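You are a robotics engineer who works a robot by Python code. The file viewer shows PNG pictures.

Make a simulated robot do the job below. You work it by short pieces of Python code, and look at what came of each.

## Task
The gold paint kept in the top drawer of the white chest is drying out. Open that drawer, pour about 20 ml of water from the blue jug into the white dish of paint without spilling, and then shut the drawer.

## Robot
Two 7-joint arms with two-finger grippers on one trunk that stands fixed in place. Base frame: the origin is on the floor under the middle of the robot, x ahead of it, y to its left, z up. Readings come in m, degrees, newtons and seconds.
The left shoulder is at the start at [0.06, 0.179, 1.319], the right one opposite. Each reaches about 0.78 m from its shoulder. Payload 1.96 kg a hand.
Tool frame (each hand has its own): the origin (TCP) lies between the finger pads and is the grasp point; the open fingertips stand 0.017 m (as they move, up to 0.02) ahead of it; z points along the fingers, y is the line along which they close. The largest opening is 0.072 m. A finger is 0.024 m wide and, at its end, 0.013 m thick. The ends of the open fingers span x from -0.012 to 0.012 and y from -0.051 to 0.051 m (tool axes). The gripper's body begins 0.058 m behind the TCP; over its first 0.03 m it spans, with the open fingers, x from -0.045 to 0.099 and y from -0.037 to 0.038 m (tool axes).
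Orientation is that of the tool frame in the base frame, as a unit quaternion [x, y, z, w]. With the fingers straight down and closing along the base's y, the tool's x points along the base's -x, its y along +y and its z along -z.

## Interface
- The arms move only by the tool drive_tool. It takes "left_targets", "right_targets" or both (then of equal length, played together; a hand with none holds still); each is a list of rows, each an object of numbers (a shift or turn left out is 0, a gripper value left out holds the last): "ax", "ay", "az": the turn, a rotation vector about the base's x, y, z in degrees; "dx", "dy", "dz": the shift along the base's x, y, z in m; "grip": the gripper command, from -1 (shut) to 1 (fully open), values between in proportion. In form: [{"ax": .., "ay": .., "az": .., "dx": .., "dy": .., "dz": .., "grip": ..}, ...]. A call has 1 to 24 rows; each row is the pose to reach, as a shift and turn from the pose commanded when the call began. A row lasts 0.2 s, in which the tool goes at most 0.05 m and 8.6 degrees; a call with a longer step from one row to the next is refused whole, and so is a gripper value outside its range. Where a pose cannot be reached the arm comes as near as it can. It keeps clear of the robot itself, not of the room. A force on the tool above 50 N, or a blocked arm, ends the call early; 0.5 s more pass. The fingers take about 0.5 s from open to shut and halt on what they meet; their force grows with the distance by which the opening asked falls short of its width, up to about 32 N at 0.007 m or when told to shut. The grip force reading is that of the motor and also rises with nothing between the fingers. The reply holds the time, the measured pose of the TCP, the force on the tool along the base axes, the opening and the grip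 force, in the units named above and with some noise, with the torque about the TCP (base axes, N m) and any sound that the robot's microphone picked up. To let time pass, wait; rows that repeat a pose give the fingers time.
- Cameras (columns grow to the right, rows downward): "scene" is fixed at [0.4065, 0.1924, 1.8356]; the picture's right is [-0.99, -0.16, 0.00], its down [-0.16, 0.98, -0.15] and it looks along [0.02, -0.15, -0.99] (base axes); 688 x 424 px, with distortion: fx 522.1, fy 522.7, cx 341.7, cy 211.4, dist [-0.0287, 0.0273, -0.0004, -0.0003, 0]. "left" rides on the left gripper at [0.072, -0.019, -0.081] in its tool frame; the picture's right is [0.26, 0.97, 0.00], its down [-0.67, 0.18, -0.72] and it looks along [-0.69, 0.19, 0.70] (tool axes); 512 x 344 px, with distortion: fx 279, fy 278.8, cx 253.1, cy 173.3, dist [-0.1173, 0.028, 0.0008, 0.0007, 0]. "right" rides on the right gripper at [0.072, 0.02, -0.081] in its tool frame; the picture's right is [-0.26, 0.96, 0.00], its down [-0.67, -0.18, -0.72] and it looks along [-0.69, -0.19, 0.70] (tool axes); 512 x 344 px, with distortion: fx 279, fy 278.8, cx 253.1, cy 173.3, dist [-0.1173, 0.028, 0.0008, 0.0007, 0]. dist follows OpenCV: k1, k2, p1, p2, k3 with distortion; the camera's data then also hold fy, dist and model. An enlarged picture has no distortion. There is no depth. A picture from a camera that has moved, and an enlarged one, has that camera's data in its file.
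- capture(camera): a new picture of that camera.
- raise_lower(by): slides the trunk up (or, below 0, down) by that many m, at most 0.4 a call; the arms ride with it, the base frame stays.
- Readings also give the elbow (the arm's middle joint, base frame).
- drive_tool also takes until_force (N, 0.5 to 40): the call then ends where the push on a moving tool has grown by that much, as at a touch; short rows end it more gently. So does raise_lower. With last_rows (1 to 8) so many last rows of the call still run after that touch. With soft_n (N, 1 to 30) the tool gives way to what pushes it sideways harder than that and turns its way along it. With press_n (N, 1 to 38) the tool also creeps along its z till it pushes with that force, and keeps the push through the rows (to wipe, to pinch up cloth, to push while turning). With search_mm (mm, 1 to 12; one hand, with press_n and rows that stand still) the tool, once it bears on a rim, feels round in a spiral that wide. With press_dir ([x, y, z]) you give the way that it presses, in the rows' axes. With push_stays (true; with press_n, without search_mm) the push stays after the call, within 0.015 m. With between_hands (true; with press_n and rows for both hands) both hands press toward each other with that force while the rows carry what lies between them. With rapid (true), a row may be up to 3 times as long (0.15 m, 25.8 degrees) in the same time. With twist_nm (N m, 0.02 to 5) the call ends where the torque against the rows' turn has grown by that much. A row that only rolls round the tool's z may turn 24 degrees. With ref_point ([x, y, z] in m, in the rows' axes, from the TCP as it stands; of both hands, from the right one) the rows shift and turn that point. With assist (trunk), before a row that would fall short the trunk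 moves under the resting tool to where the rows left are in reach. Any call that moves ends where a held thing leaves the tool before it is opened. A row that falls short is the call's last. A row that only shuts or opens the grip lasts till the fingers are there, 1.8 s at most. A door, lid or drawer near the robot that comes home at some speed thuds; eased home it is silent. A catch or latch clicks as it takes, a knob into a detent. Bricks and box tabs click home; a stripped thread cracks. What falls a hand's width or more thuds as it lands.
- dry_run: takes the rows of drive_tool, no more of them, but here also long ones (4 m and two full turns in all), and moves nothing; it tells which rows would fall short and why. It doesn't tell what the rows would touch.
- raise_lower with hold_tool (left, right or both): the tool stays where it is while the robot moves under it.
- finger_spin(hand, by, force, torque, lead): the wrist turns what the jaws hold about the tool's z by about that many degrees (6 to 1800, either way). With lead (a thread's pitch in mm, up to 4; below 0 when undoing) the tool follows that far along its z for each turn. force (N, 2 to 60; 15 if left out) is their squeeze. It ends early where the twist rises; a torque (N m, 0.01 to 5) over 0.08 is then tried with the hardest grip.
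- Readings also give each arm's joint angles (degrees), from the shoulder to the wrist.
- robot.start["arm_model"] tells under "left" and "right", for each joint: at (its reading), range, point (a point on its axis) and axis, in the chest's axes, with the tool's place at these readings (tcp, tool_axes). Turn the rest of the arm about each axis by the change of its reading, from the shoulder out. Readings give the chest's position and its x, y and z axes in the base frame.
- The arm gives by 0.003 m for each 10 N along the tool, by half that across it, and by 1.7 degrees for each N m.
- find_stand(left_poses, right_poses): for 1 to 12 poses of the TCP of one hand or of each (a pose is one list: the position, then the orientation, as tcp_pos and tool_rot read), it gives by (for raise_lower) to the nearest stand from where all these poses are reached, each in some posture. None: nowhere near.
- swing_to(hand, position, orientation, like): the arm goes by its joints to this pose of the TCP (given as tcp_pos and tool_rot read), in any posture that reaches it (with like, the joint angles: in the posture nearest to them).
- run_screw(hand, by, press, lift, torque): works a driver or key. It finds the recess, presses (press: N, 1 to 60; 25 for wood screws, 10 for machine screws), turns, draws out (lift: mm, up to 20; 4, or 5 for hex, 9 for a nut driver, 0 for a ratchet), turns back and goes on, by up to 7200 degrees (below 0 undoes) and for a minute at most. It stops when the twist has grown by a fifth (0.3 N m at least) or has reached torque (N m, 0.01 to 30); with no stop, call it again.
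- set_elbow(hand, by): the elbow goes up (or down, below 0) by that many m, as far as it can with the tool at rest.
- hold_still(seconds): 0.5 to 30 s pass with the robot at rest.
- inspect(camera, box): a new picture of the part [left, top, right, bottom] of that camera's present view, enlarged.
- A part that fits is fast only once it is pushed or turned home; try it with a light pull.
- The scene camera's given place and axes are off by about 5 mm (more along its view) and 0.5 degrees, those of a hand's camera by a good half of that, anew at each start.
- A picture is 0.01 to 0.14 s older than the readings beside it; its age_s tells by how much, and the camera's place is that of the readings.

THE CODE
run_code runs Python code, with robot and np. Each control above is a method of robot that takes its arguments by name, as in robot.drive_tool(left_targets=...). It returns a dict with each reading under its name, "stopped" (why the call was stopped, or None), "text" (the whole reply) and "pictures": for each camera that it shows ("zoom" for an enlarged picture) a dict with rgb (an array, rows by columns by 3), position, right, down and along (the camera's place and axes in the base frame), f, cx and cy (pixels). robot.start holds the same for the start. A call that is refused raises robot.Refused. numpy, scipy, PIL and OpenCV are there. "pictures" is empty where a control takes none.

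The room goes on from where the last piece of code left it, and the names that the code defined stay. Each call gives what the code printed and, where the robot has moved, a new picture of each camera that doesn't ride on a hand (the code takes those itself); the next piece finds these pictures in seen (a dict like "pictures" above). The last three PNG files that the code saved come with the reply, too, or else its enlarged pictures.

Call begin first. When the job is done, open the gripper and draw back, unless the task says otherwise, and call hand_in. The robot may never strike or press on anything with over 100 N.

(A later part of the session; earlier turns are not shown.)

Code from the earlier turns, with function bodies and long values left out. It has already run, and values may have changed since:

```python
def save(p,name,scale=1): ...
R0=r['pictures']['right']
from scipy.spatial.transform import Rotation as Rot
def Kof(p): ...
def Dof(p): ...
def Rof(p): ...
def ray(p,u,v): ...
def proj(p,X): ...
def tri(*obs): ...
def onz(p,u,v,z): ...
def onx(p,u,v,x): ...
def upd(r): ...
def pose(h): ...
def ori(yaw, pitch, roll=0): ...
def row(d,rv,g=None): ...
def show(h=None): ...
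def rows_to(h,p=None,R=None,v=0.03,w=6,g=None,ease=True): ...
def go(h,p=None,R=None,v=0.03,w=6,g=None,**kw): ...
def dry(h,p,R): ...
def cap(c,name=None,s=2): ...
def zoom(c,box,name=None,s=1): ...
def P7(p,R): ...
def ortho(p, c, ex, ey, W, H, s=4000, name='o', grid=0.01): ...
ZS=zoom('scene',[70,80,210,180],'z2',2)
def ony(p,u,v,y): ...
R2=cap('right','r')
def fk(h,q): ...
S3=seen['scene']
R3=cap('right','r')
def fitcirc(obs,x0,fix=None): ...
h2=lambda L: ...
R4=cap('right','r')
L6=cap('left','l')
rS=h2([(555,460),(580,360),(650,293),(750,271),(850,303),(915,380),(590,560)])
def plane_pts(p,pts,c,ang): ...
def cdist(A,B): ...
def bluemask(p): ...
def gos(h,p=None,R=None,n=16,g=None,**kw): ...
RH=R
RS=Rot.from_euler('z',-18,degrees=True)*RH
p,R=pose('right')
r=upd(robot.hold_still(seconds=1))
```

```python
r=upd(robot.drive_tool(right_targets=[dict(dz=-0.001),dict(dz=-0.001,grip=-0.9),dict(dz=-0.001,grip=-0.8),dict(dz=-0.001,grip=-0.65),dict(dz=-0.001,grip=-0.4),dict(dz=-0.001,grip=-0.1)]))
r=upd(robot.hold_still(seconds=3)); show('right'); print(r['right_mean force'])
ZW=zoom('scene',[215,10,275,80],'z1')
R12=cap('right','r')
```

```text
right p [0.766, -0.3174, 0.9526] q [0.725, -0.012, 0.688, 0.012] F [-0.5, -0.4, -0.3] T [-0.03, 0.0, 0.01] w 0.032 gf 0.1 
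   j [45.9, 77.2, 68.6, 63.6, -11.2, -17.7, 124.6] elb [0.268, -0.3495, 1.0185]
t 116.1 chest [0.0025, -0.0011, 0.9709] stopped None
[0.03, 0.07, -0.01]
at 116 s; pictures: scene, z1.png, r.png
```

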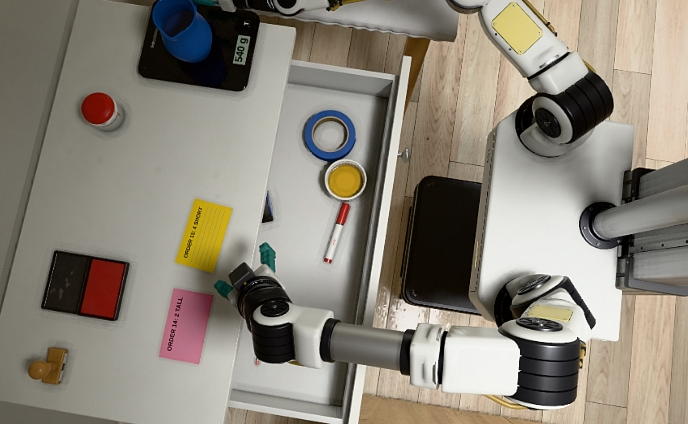

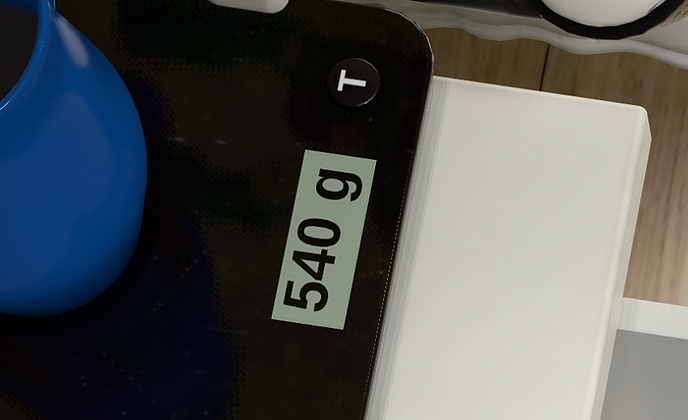

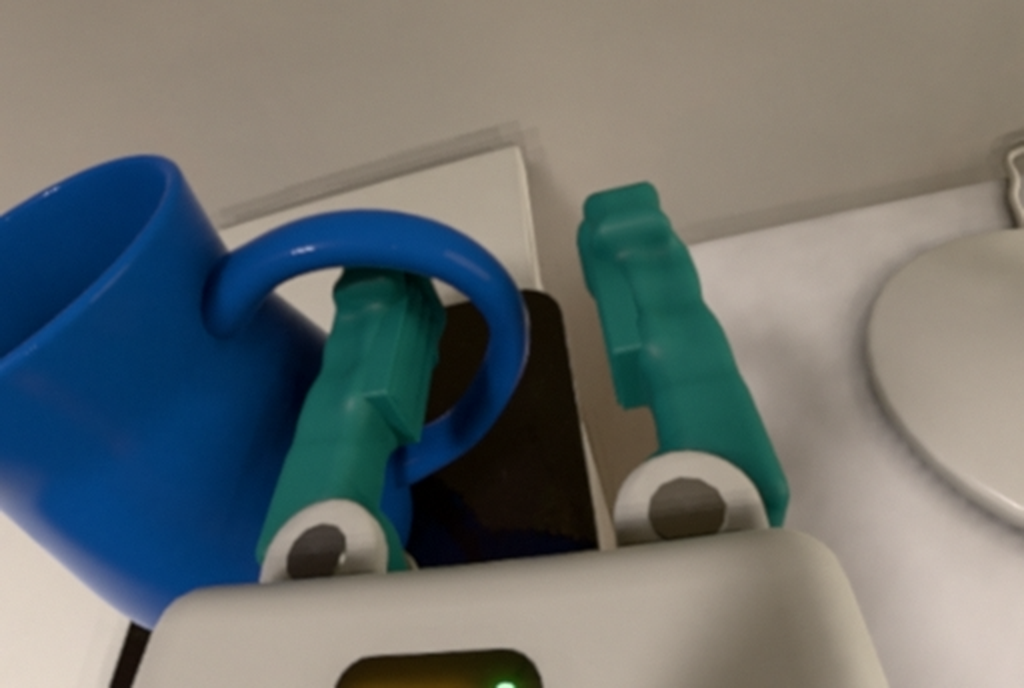

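```python
p,R=pose('right')
G2=ori(-2,0,180)
go('right',p+[0.003,0,0.004],G2,v=0.002,w=1); show('right')
R13=cap('right','r0')
SCALE_POSE=pose('right')
r=upd(robot.drive_tool(right_targets=[dict(grip=g) for g in [-0.3,-0.5,-0.7,-0.85,-1,-1]])); show('right')
gos('right',pose('right')[0]+[0,0,0.03],None,n=12)
r=upd(robot.hold_still(seconds=2)); show('right'); print(r['right_mean force'])
R14=cap('right','r')
```

```text
right p [0.7679, -0.3173, 0.956] q [0.707, -0.013, 0.707, 0.012] F [0.4, 0.1, -0.1] T [-0.01, 0.0, 0.03] w 0.032 gf 0.0 
   j [46.2, 80.8, 73.0, 62.4, -17.9, -18.7, 125.5] elb [0.2674, -0.3469, 1.0057]
t 117.2 chest [0.0025, -0.0011, 0.9709] stopped None
right p [0.7675, -0.3174, 0.9561] q [0.708, -0.009, 0.706, 0.016] F [0.5, -1.5, 1.8] T [-0.11, 0.01, -0.02] w 0.0062 gf 4.6 
   j [46.1, 80.4, 72.5, 62.6, -17.4, -18.8, 125.2] elb [0.2687, -0.3512, 1.0061]
t 124.4 chest [0.0024, -0.0011, 0.9709] stopped None
right p [0.7681, -0.3183, 0.9858] q [0.706, -0.012, 0.708, 0.012] F [-0.6, 0.2, -5.9] T [-0.42, 0.01, 0.01] w 0.0093 gf 13.7 
   j [46.1, 76.1, 71.5, 62.6, -12.2, -17.4, 124.5] elb [0.2673, -0.3464, 1.025]
t 129.0 chest [0.0033, -0.0015, 0.9706] stopped None
[0.08, -0.02, -4.94]
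at 129 s; pictures: scene, r0.png, r.png
```

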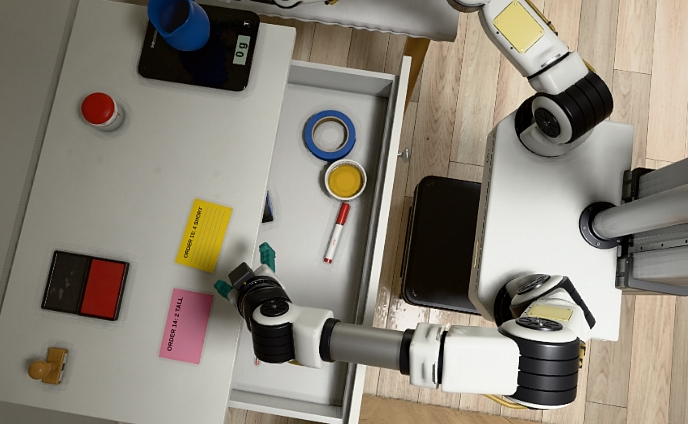

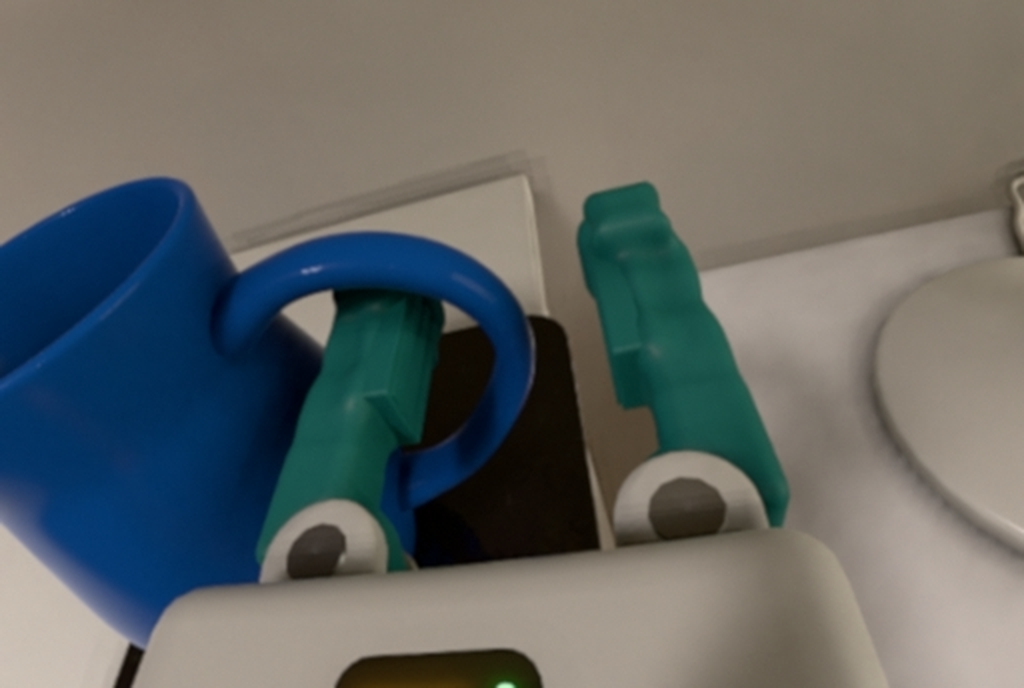

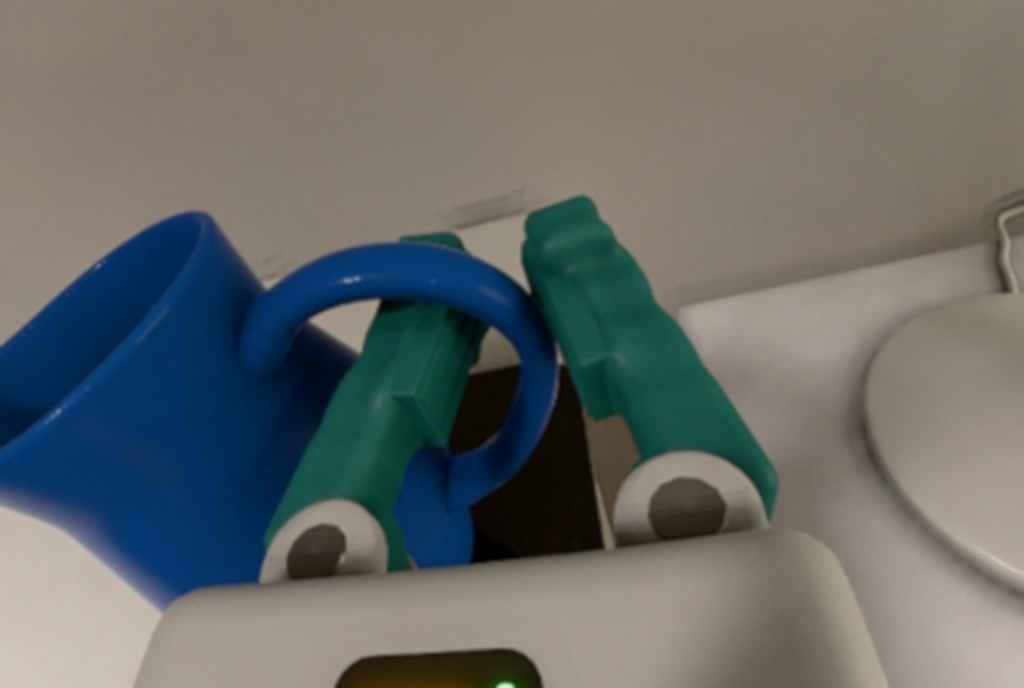

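```python
r=upd(robot.drive_tool(right_targets=[dict(grip=-1)]*3)); print(r['text'])
R15=cap('right','r')
Lx=cap('left','l')
```

```text
time: 129.7
left_tcp_pos: [0.5608, 0.1889, 0.9963]
left_tool_rot: [0.329, 0.896, -0.102, 0.281]
left_ft_force: [-0.1, -0.5, -0.2]
left_mean force: [0.12, -0.17, -0.02]
left_torque: [-0.01, 0.0, 0.0]
left_width: 0.0719
left_finger_force: 0.1
left_joint angles: [39.2, 20.8, 35.1, 90.8, 18.3, 49.3, -58.1]
left_elbow: [0.168, 0.2408, 1.2164]
right_tcp_pos: [0.7681, -0.3183, 0.9858]
right_tool_rot: [0.707, -0.013, 0.707, 0.013]
right_ft_force: [-0.9, -0.7, -5.5]
right_mean force: [-0.05, 0.21, -5.2]
right_torque: [-0.39, 0.01, -0.01]
right_width: 0.0093
right_finger_force: 14.2
right_joint angles: [46.1, 76.1, 71.5, 62.6, -12.2, -17.4, 124.5]
right_elbow: [0.2673, -0.3464, 1.025]
right joints allow a turn about the tool's z of: [160.0, -360.0]
trunk travel left (down, up): [-0.519, 0.471]
chest position: [0.0033, -0.0015, 0.9706]
chest axes: [[1.0, 0.0, -0.0033], [0.0, 1.0, 0.0006], [0.0033, -0.0006, 1.0]]
at 130 s; pictures: scene, r.png, l.png
```

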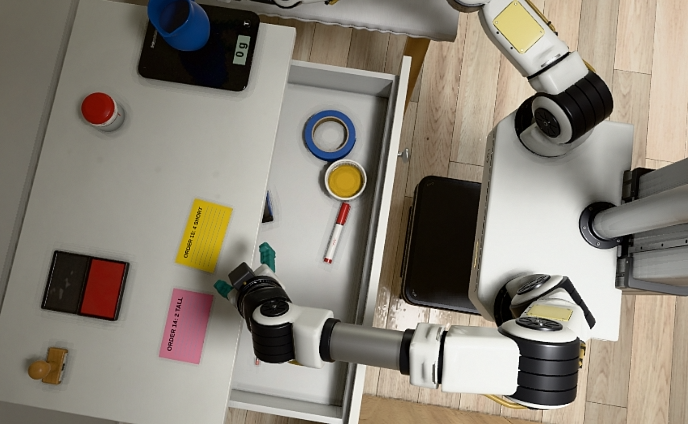

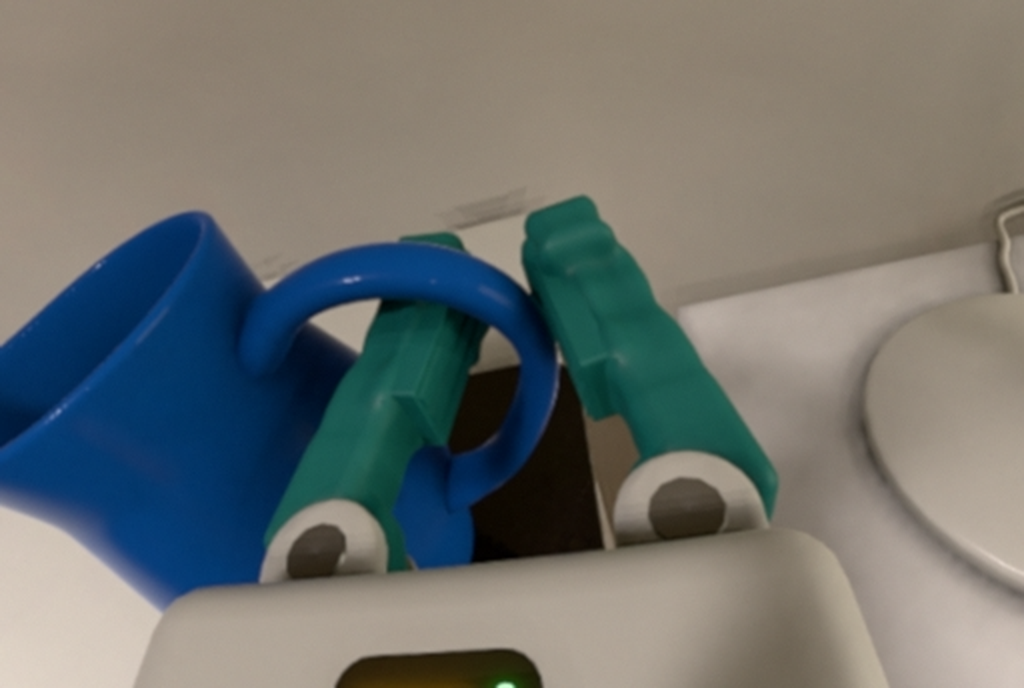

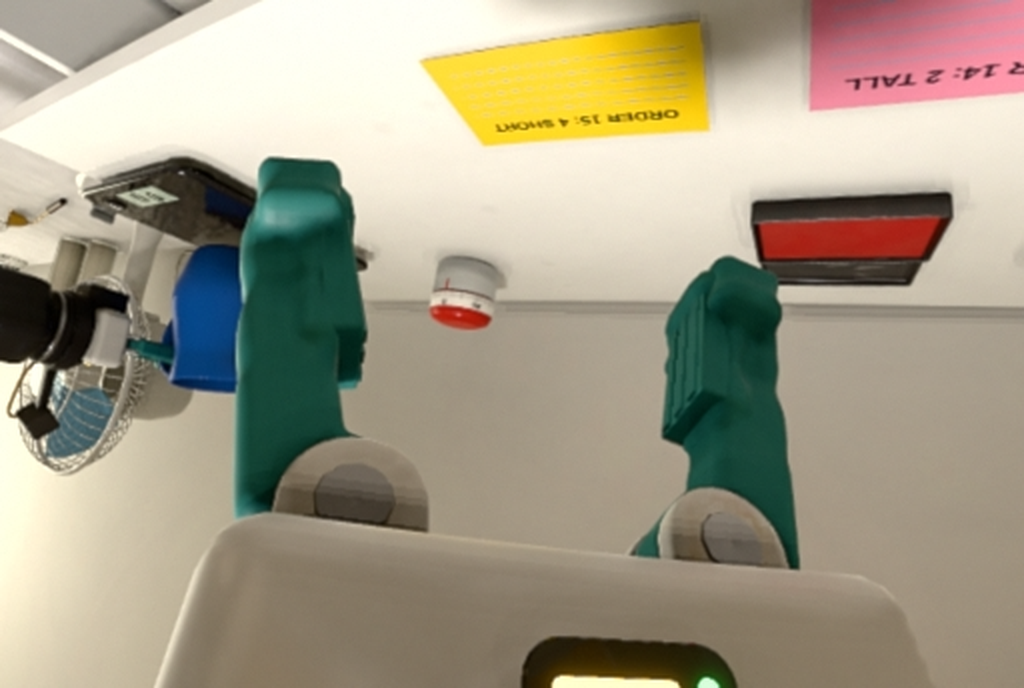

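```python
p,R=pose('right')
gos('right',[p[0],p[1],0.975],Rot.from_euler('x',8,degrees=True)*R,n=10); show('right')
r=upd(robot.drive_tool(right_targets=[dict(dz=-0.001*(i+1)) for i in range(22)],until_force=4)); show('right')
r=upd(robot.hold_still(seconds=1)); print(r['right_mean force'],r['right_torque'])
R15=cap('right','r')
```

```text
right p [0.7693, -0.3168, 0.9729] q [0.705, -0.06, 0.705, -0.035] F [-0.1, -0.2, -5.4] T [-0.39, 0.0, 0.04] w 0.0093 gf 14.3 
   j [46.7, 79.5, 74.8, 62.6, -11.8, -17.3, 127.0] elb [0.2687, -0.3498, 1.014]
t 131.9 chest [0.0034, -0.0015, 0.9706] stopped None
right p [0.7688, -0.3176, 0.9543] q [0.707, -0.064, 0.704, -0.039] F [0.4, -1.2, -2.1] T [-0.23, -0.01, -0.01] w 0.0087 gf 12.2 
   j [46.9, 82.9, 76.4, 62.4, -15.0, -17.7, 127.2] elb [0.2673, -0.3524, 0.9945]
t 137.0 chest [0.0029, -0.0015, 0.9706] stopped stopped in row 22 (right hand): the force on the tool changed by as much as was asked; the commanded pose now lies on the row's line, as far along as the tool got
[-0.36, -0.65, -2.23] [-0.26, 0.02, 0.03]
at 138 s; pictures: scene, r.png
```

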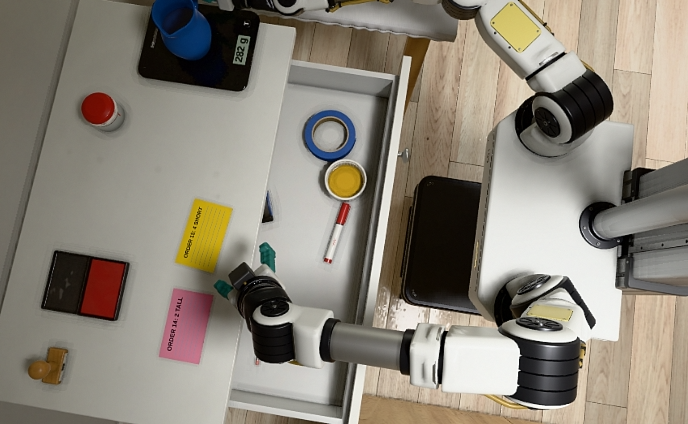

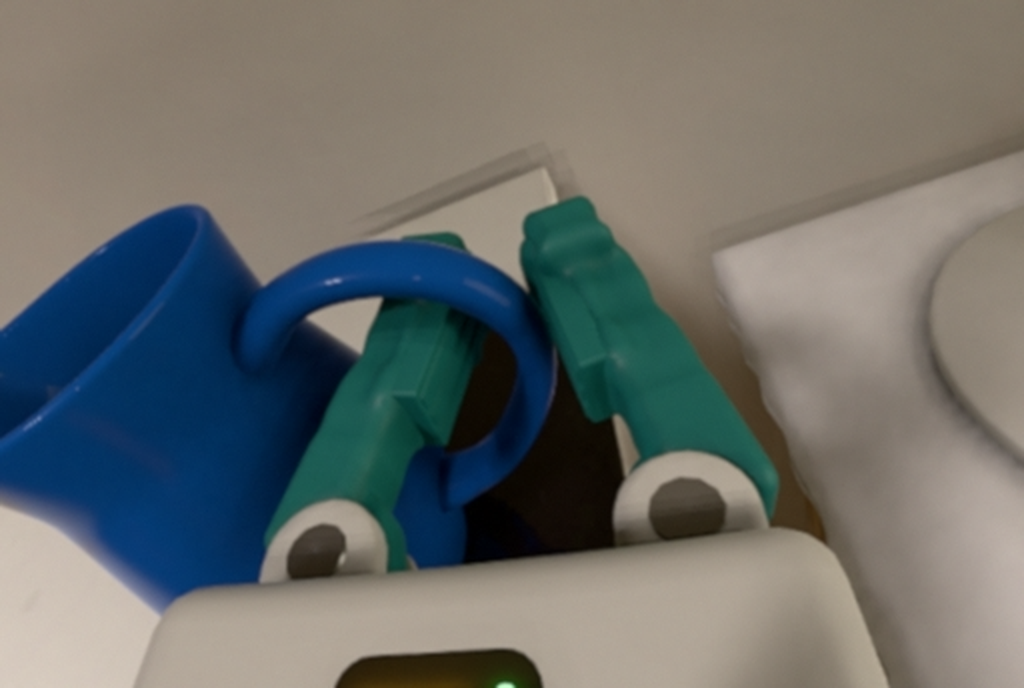

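```python
r=upd(robot.drive_tool(right_targets=[dict(dz=-0.001),dict(dz=-0.001,grip=-0.65),dict(dz=-0.001,grip=-0.4),dict(dz=-0.001,grip=-0.15)]))
r=upd(robot.hold_still(seconds=2)); show('right')
ZW=zoom('scene',[215,10,275,80],'z1')
go('right',SCALE_POSE[0],G2,v=0.002,w=2); show('right')
R16=cap('right','r0')
r=upd(robot.drive_tool(right_targets=[dict(grip=-1)]*3)); show('right')
R17=cap('right','r')
```

```text
right p [0.769, -0.318, 0.9531] q [0.707, -0.059, 0.704, -0.035] F [0.0, -0.1, -1.0] T [-0.02, -0.02, 0.0] w 0.0302 gf 0.1 
   j [46.7, 83.0, 76.2, 62.3, -15.2, -17.8, 126.9] elb [0.2687, -0.3531, 0.9975]
t 141.2 chest [0.0032, -0.0009, 0.9717] stopped None
right p [0.7671, -0.3168, 0.9554] q [0.706, -0.013, 0.708, 0.011] F [-0.7, -1.1, 0.0] T [0.05, -0.02, -0.02] w 0.0302 gf 0.0 
   j [46.6, 81.6, 74.3, 62.8, -17.6, -18.7, 123.9] elb [0.2705, -0.351, 1.0013]
t 142.4 chest [0.0032, -0.0009, 0.9717] stopped None
right p [0.7687, -0.317, 0.9557] q [0.706, -0.009, 0.708, 0.016] F [0.0, 0.3, 0.3] T [-0.43, -0.02, -0.02] w 0.0047 gf 30.5 
   j [46.8, 81.3, 74.0, 63.2, -17.6, -18.8, 123.6] elb [0.2679, -0.3536, 1.0048]
t 144.2 chest [0.004, -0.0008, 0.9723] stopped None
at 144 s; pictures: scene, z1.png, r0.png, r.png
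```

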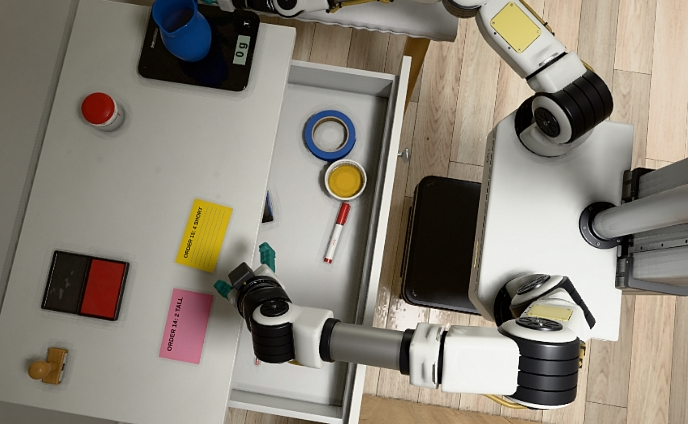

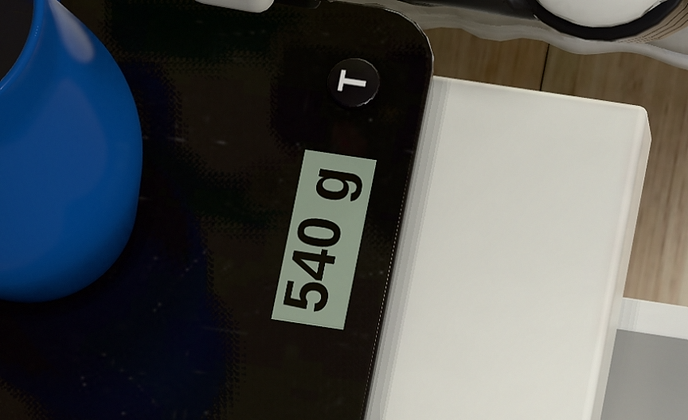

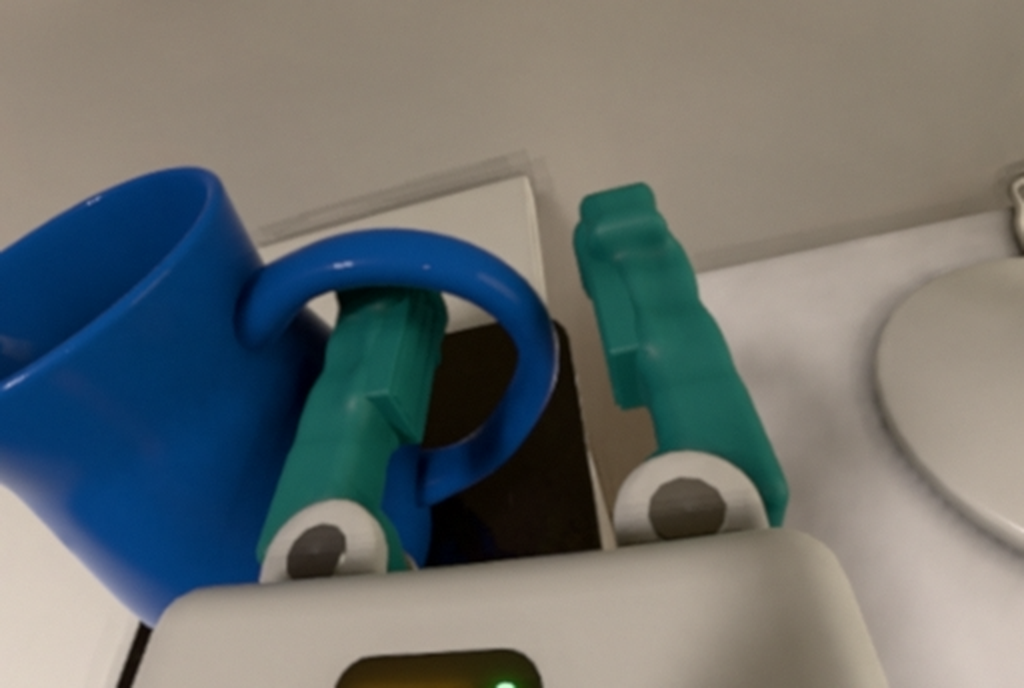

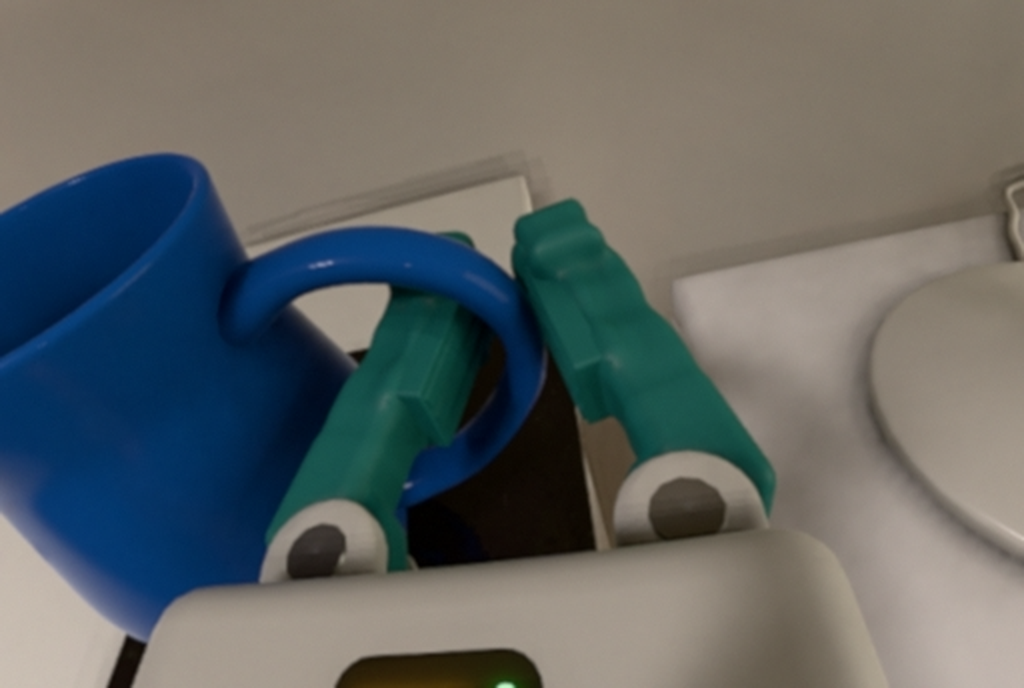

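```python
gos('right',pose('right')[0]+[0,0,0.04],None,n=10); show('right')
gos('right',[0.62,-0.22,1.0],ori(0,0,180),n=20); show('right')
r=upd(robot.raise_lower(by=0.27,hold_tool='right')); show()
R18=cap('right','r')
```

```text
right p [0.768, -0.3164, 0.9978] q [0.707, -0.014, 0.707, 0.011] F [0.3, -0.3, -5.9] T [-0.45, 0.01, 0.0] w 0.0047 gf 31.1 
   j [46.1, 74.6, 71.5, 62.7, -8.8, -16.8, 122.5] elb [0.2672, -0.3462, 1.0342]
t 146.8 chest [0.004, -0.0008, 0.9723] stopped None
right p [0.6193, -0.2216, 0.9994] q [0.706, -0.001, 0.708, -0.001] F [0.1, 0.2, -5.5] T [-0.46, -0.02, -0.02] w 0.0047 gf 30.6 
   j [67.5, 58.9, 78.1, 115.2, -0.1, -44.6, 123.2] elb [0.1843, -0.3839, 1.1055]
t 151.3 chest [0.0026, 0.0002, 0.9732] stopped None
left p [0.5608, 0.188, 1.2651] q [0.329, 0.896, -0.104, 0.281] F [0.9, 0.0, -0.3] T [0.02, 0.03, 0.0] w 0.0719 gf 0.0 
   j [39.2, 20.7, 34.9, 90.7, 18.4, 49.5, -58.2] elb [0.1678, 0.24, 1.4842]
right p [0.62, -0.2198, 0.9984] q [0.706, -0.002, 0.708, 0.0] F [0.5, 0.0, -5.0] T [-0.47, 0.0, 0.0] w 0.0047 gf 30.4 
   j [54.2, 95.6, 52.0, 96.0, -40.4, -57.7, 135.5] elb [0.2369, -0.3791, 1.1928]
t 156.0 chest [0.0039, -0.0, 1.2409] stopped None
at 156 s; pictures: scene, r.png
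```

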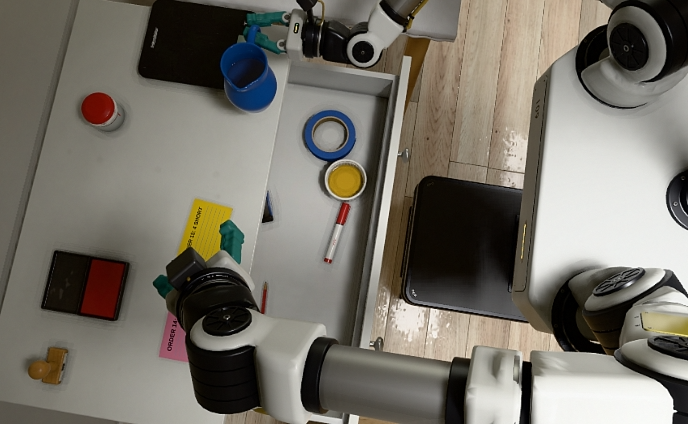

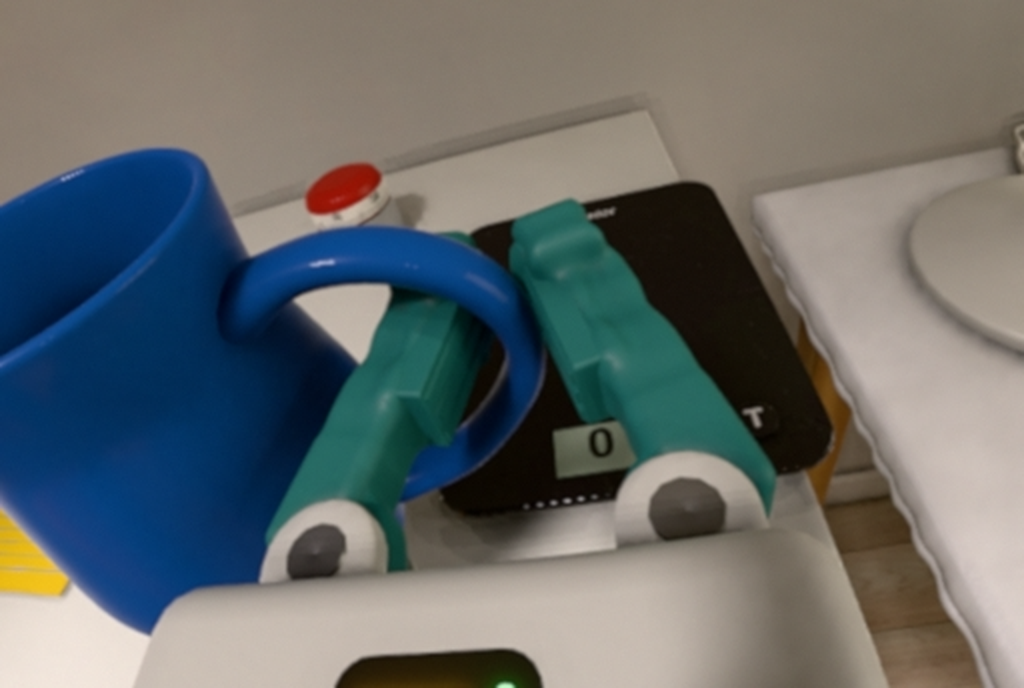

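```python
dry('right',[0.44,-0.18,0.98],ori(0,0,180))
gos('right',[0.44,-0.18,0.98],ori(0,0,180),n=20); show('right')
go('left',[0.45,0.10,1.12],ori(-95,90)); show('left')
L8=cap('left','l')
c=proj(L8,[[0.44,-0.095,1.0]])[0]
ZL8=zoom('left',[c[0]-70,c[1]-70,c[0]+70,c[1]+70],'z2',2)
c=proj(S3,[[0.44,-0.095,1.0]])[0]
ZS8=zoom('scene',[c[0]-70,c[1]-60,c[0]+70,c[1]+80],'z1',2)
```

```text
every row is in reach
right p [0.4394, -0.1816, 0.9822] q [0.707, 0.004, 0.707, -0.002] F [-0.7, 1.2, -6.0] T [-0.49, 0.01, -0.02] w 0.0044 gf 30.4 
   j [67.4, 96.6, 35.1, 128.0, -52.4, -80.8, 125.1] elb [0.1774, -0.4175, 1.1826]
t 160.3 chest [0.0039, -0.0007, 1.2393] stopped None
left p [0.4483, 0.1027, 1.1188] q [0.738, 0.675, 0.001, 0.001] F [-0.8, 0.9, -0.4] T [-0.03, 0.03, 0.0] w 0.0719 gf 0.1 
   j [18.4, 24.5, 34.4, 108.3, -17.3, 52.1, -70.8] elb [0.196, 0.2051, 1.4757]
t 163.7 chest [0.0038, -0.0011, 1.2393] stopped None
at 164 s; pictures: scene, l.png, z2.png, z1.png
```

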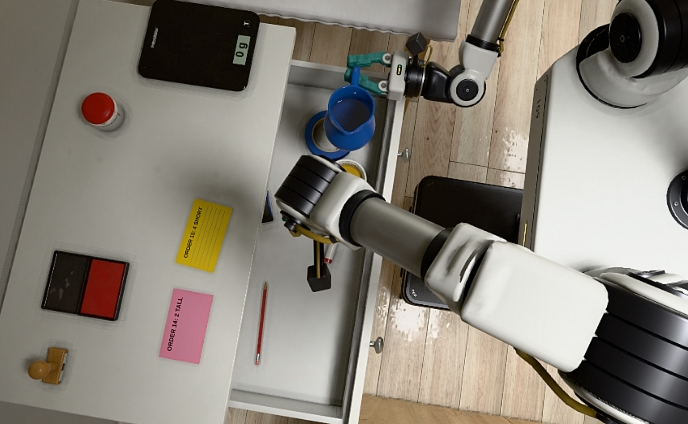

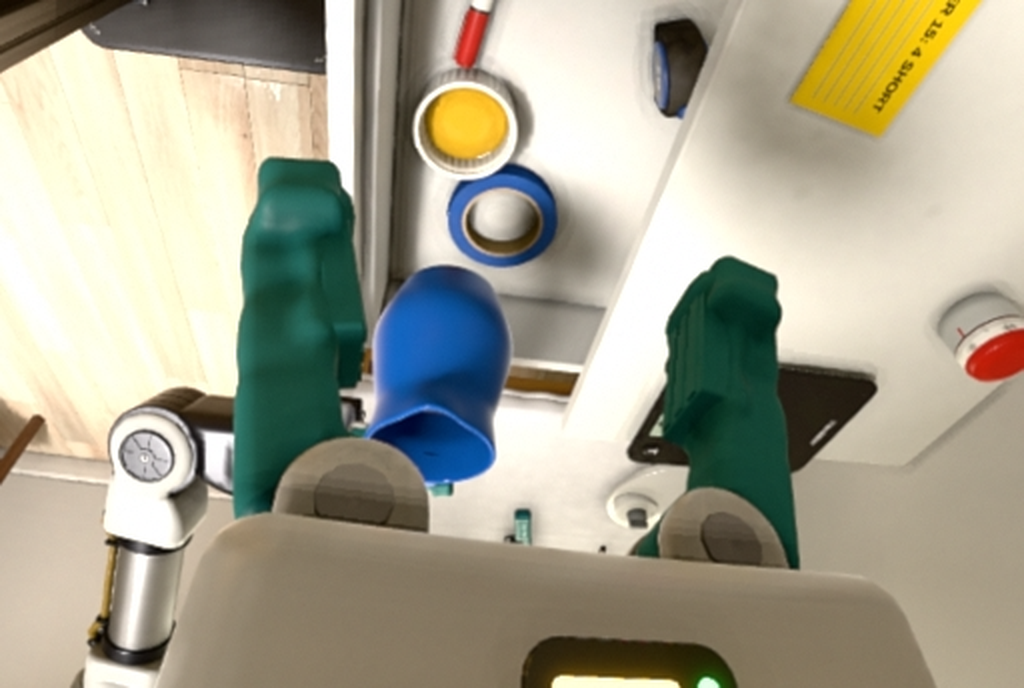

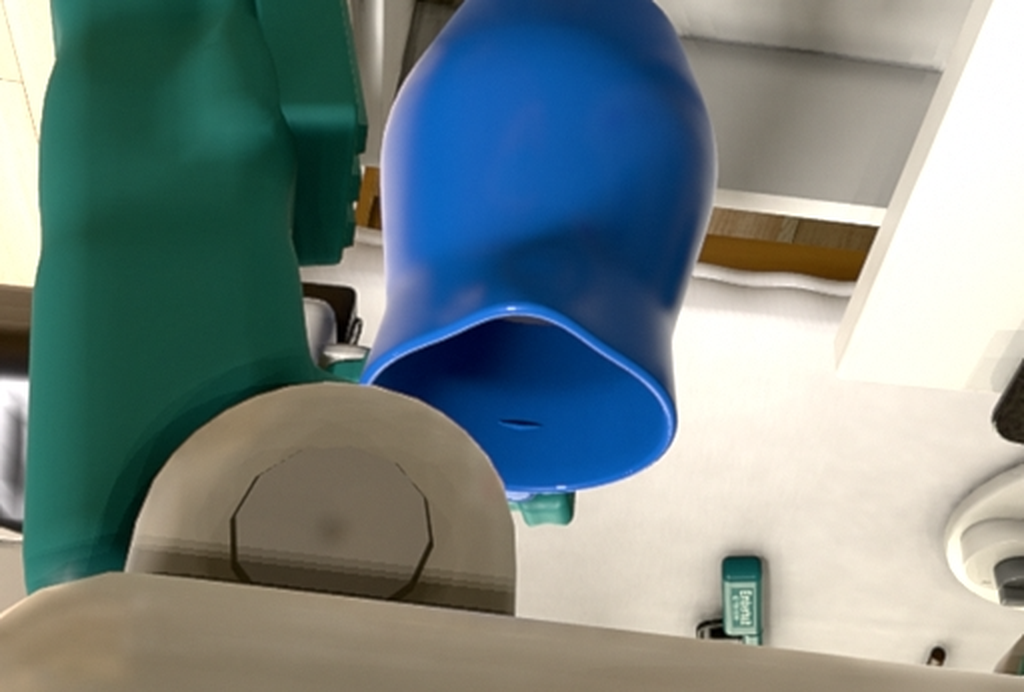

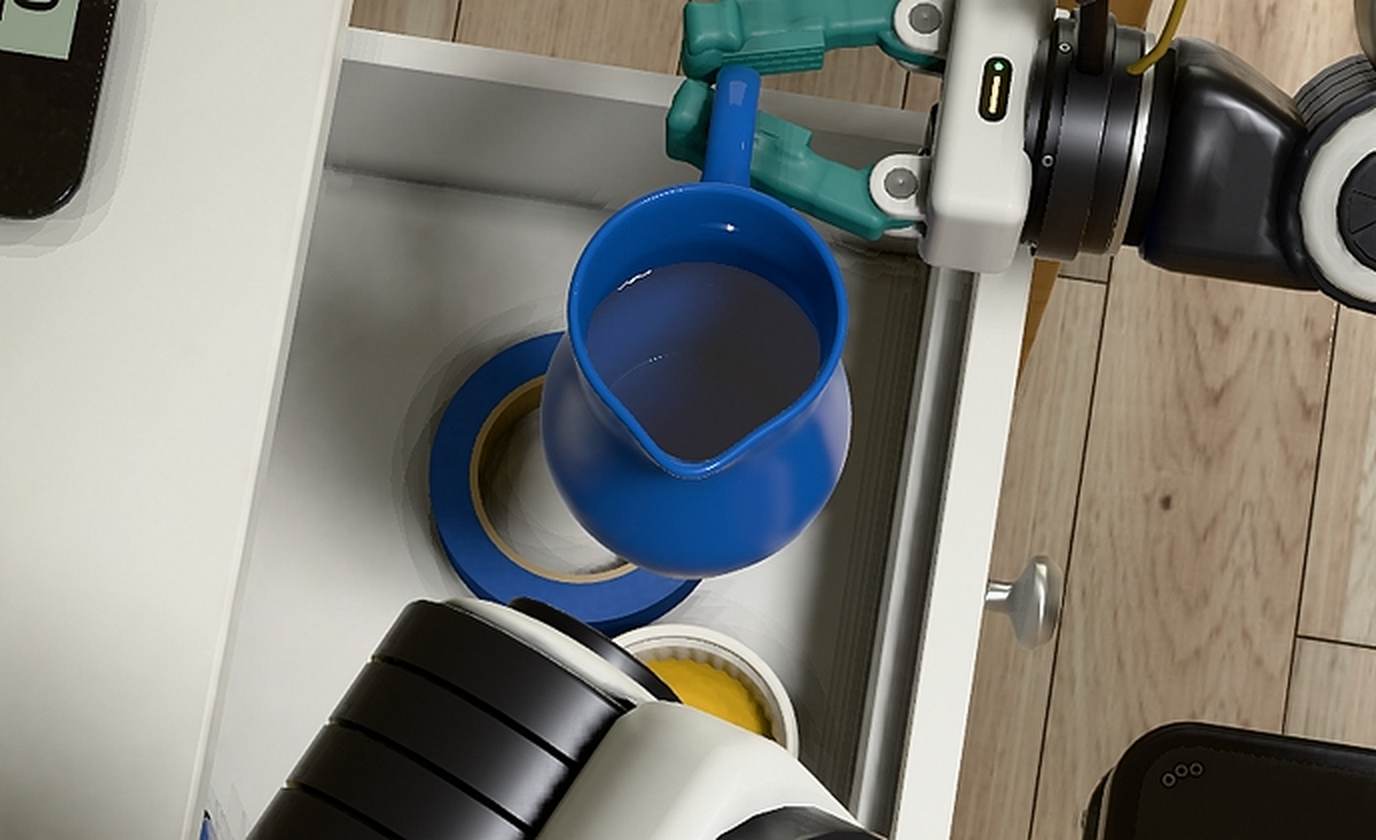

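```python
print('lip',tri((ZS8,692/2,474/2),(ZL8,515/2,308/2)))
rimS=h2([(568,305),(585,245),(640,197),(710,182),(780,198),(830,245),(848,305)])
rimL=h2([(677,420),(660,460),(610,485),(550,492),(375,372),(660,383)])
print('rim',fitcirc([(ZS8,rimS),(ZL8,rimL)],[0.44,-0.098,1.025,0.037]))
rim=fitcirc([(ZS8,rimS)],[0.44,-0.098,1.025,0.037],{2:1.025});print(rim)
wS=h2([(588,335),(600,305),(625,283),(660,267),(705,262),(750,272),(790,297),(815,330),(821,355)])
print('water',fitcirc([(ZS8,wS)],[0.44,-0.098,0.98,0.034],{0:rim[0][0],1:rim[0][1]}))
rim=fitcirc([(ZS,rS)],[0.781,-0.017,0.975,0.037],{2:0.975});print(rim)
wS0=h2([(655,510),(663,465),(685,422),(740,375),(820,354),(880,363),(668,585)])
print('water0',fitcirc([(ZS,wS0)],[0.781,-0.017,0.93,0.034],{0:rim[0][0],1:rim[0][1]}))
# volume model
hs=np.array([0.004,0.012,0.03,0.05,0.058,0.07,0.09,0.104,0.115,0.13]);ro=np.array([0.034,0.036,0.041,0.0455,0.046,0.0445,0.0395,0.0362,0.0365,0.0375]);ri=ro-0.003
g=0.001;xx,yy,zz=np.meshgrid(np.arange(-0.05,0.05,g),np.arange(-0.05,0.05,g),np.arange(0.0045,0.13,g),indexing='ij')
m=np.hypot(xx,yy)<np.interp(zz,hs,ri);PX,PZ=xx[m],zz[m];print('cap',m.sum()/1000)
for h in [0.08,0.085,0.09,0.095,0.1]: print(h,(PZ<h).sum()/1000)
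def vol(th):
    t=np.radians(th);return ((PZ-0.13)*np.cos(t)-(PX-0.045)*np.sin(t)<0).sum()/1000
print([(t,round(vol(t))) for t in range(20,75,5)])
```

```text
lip (array([ 0.4362, -0.0576,  1.0188]), [0.0015, 0.0015])
rim (array([ 0.4398, -0.1037,  1.0164,  0.0385]), np.float64(2.08))
(array([ 0.4371, -0.1004,  1.025 ,  0.0382]), np.float64(0.33))
water (array([ 0.4371, -0.1004,  0.9721,  0.0355]), np.float64(0.89))
(array([ 0.7798, -0.0184,  0.975 ,  0.0376]), np.float64(0.39))
water0 (array([ 0.7798, -0.0184,  0.93  ,  0.0346]), np.float64(0.2))
cap 554.478
0.08 363.24
0.085 386.373
0.09 408.018
0.095 428.287
0.1 447.256
[(20, 495), (25, 479), (30, 459), (35, 435), (40, 406), (45, 369), (50, 326), (55, 277), (60, 221), (65, 162), (70, 108)]
at 164 s; pictures: none, as the robot has not moved
```

```python
p,R=pose('right');LIP_T=R.inv().apply(np.array([0.4362,-0.0576,1.0188])-p);print(LIP_T)
G=ori(0,0,180)
def ppose(th,z=0.885,ly=-0.060,lx=0.438):
    R=Rot.from_euler('x',-th,degrees=True)*G;l=R.apply(LIP_T)
    return np.array([lx-l[0],ly-l[1],z]),R
go('left',[0.475,0.12,0.98],ori(-105,85))
go('left',[0.475,0.10,0.835],ori(-108,82),v=0.02); show('left')
dry('right',*ppose(0,0.90)); dry('right',*ppose(50))
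gos('right',*ppose(0,0.90),n=14); show('right')
L9=cap('left','l')
```

```text
[ 0.0369 -0.1243 -0.0025]
left p [0.4756, 0.0995, 0.8386] q [0.804, 0.59, -0.054, 0.041] F [-0.4, 0.4, -0.3] T [0.02, -0.03, -0.02] w 0.0719 gf 0.0 
   j [10.8, 74.0, 22.5, 85.7, -31.7, 27.8, -82.3] elb [0.3258, 0.2185, 1.2838]
t 167.2 chest [0.0043, -0.0012, 1.2393] stopped None
every row is in reach
every row is in reach
right p [0.4401, -0.1846, 0.9] q [0.708, 0.0, 0.706, 0.0] F [0.0, 0.1, -5.2] T [-0.44, -0.01, -0.02] w 0.0044 gf 30.1 
   j [63.1, 108.0, 29.6, 110.7, -58.5, -81.7, 132.1] elb [0.1885, -0.3886, 1.1288]
t 170.3 chest [0.0043, -0.001, 1.2393] stopped None
at 170 s; pictures: scene, l.png
```

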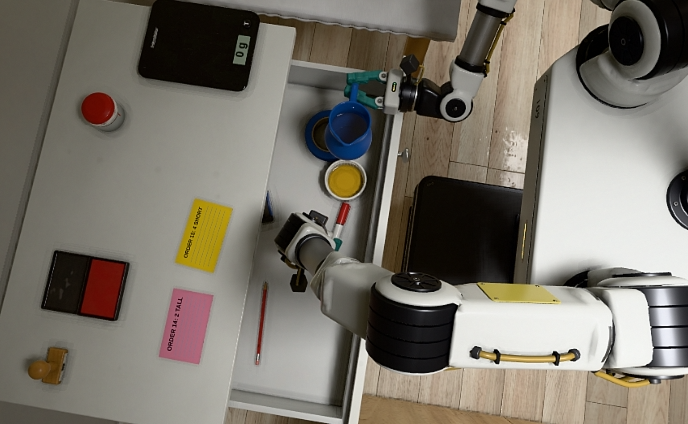

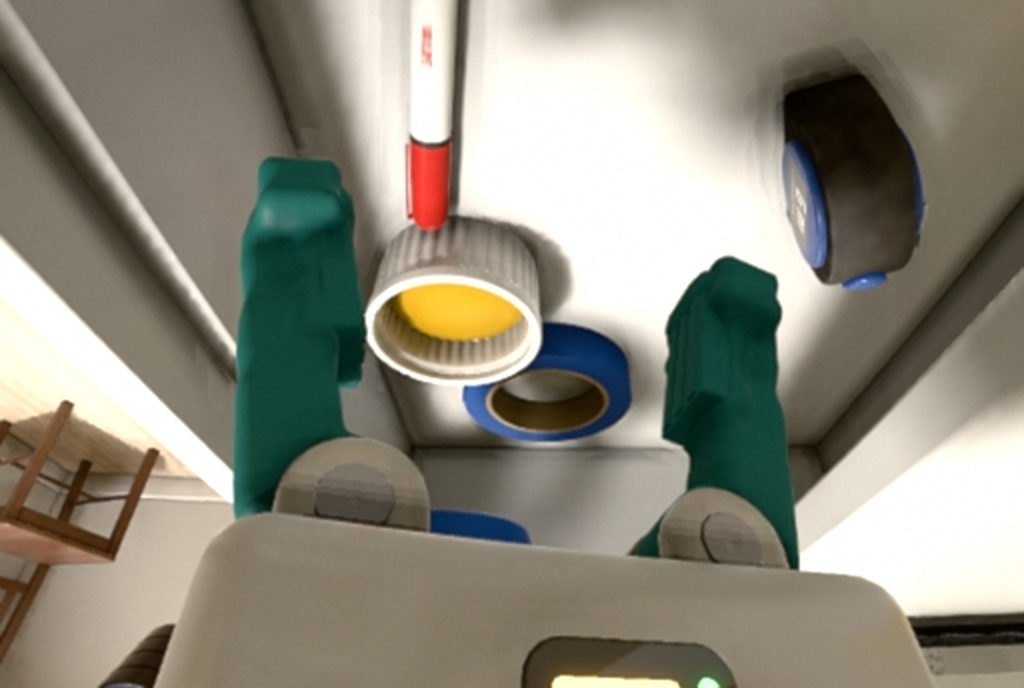

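```python
go('left',[0.475,0.075,0.865],ori(-113,62),v=0.02); show('left')
def tilt(th0,th1,z0=None,z1=0.885,n=12,hold=0,ease=True,**kw):
    p0,R0_=ppose(th0,z1 if z0 is None else z0,**kw)
    s=(1-np.cos(np.pi*(np.arange(n)+1)/n))/2 if ease else (np.arange(n)+1)/n
    rows=[]
    for a in s:
        z=z1 if z0 is None else z0+(z1-z0)*a
        p,R=ppose(th0+(th1-th0)*a,z,**kw);rows.append(row(p-p0,(R*R0_.inv()).as_rotvec(degrees=True)))
    rows+= [rows[-1]]*hold
    r=upd(robot.drive_tool(right_targets=rows))
    if r['stopped']: print('STOP',r['stopped'])
    extra=[l for l in r['text'].split('\n') if l.split(':')[0] not in r or 'sound' in l or 'short' in l]
    if extra: print(extra)
    return r
tilt(0,30,0.90,0.89,n=24); show('right')
L10=cap('left','l')
R19=cap('right','r')
ZS9=zoom('scene',[290,70,430,210],'z1',2)
```

```text
left p [0.4754, 0.0744, 0.8629] q [0.81, 0.534, -0.201, 0.133] F [0.8, -1.0, 0.4] T [0.0, -0.02, 0.0] w 0.0719 gf 0.0 
   j [25.7, 82.7, 39.6, 79.1, -25.5, 42.5, -104.2] elb [0.3116, 0.2748, 1.2472]
t 171.5 chest [0.0043, -0.0004, 1.2393] stopped None
right p [0.4425, -0.185, 0.8883] q [0.682, 0.18, 0.685, 0.181] F [-0.2, 0.3, -5.4] T [-0.33, -0.04, -0.01] w 0.0036 gf 29.8 
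   j [57.0, 106.7, 27.1, 107.9, -55.3, -86.2, 106.7] elb [0.2085, -0.38, 1.1354]
t 176.4 chest [0.0043, -0.0008, 1.2393] stopped None
at 176 s; pictures: scene, l.png, r.png, z1.png
```

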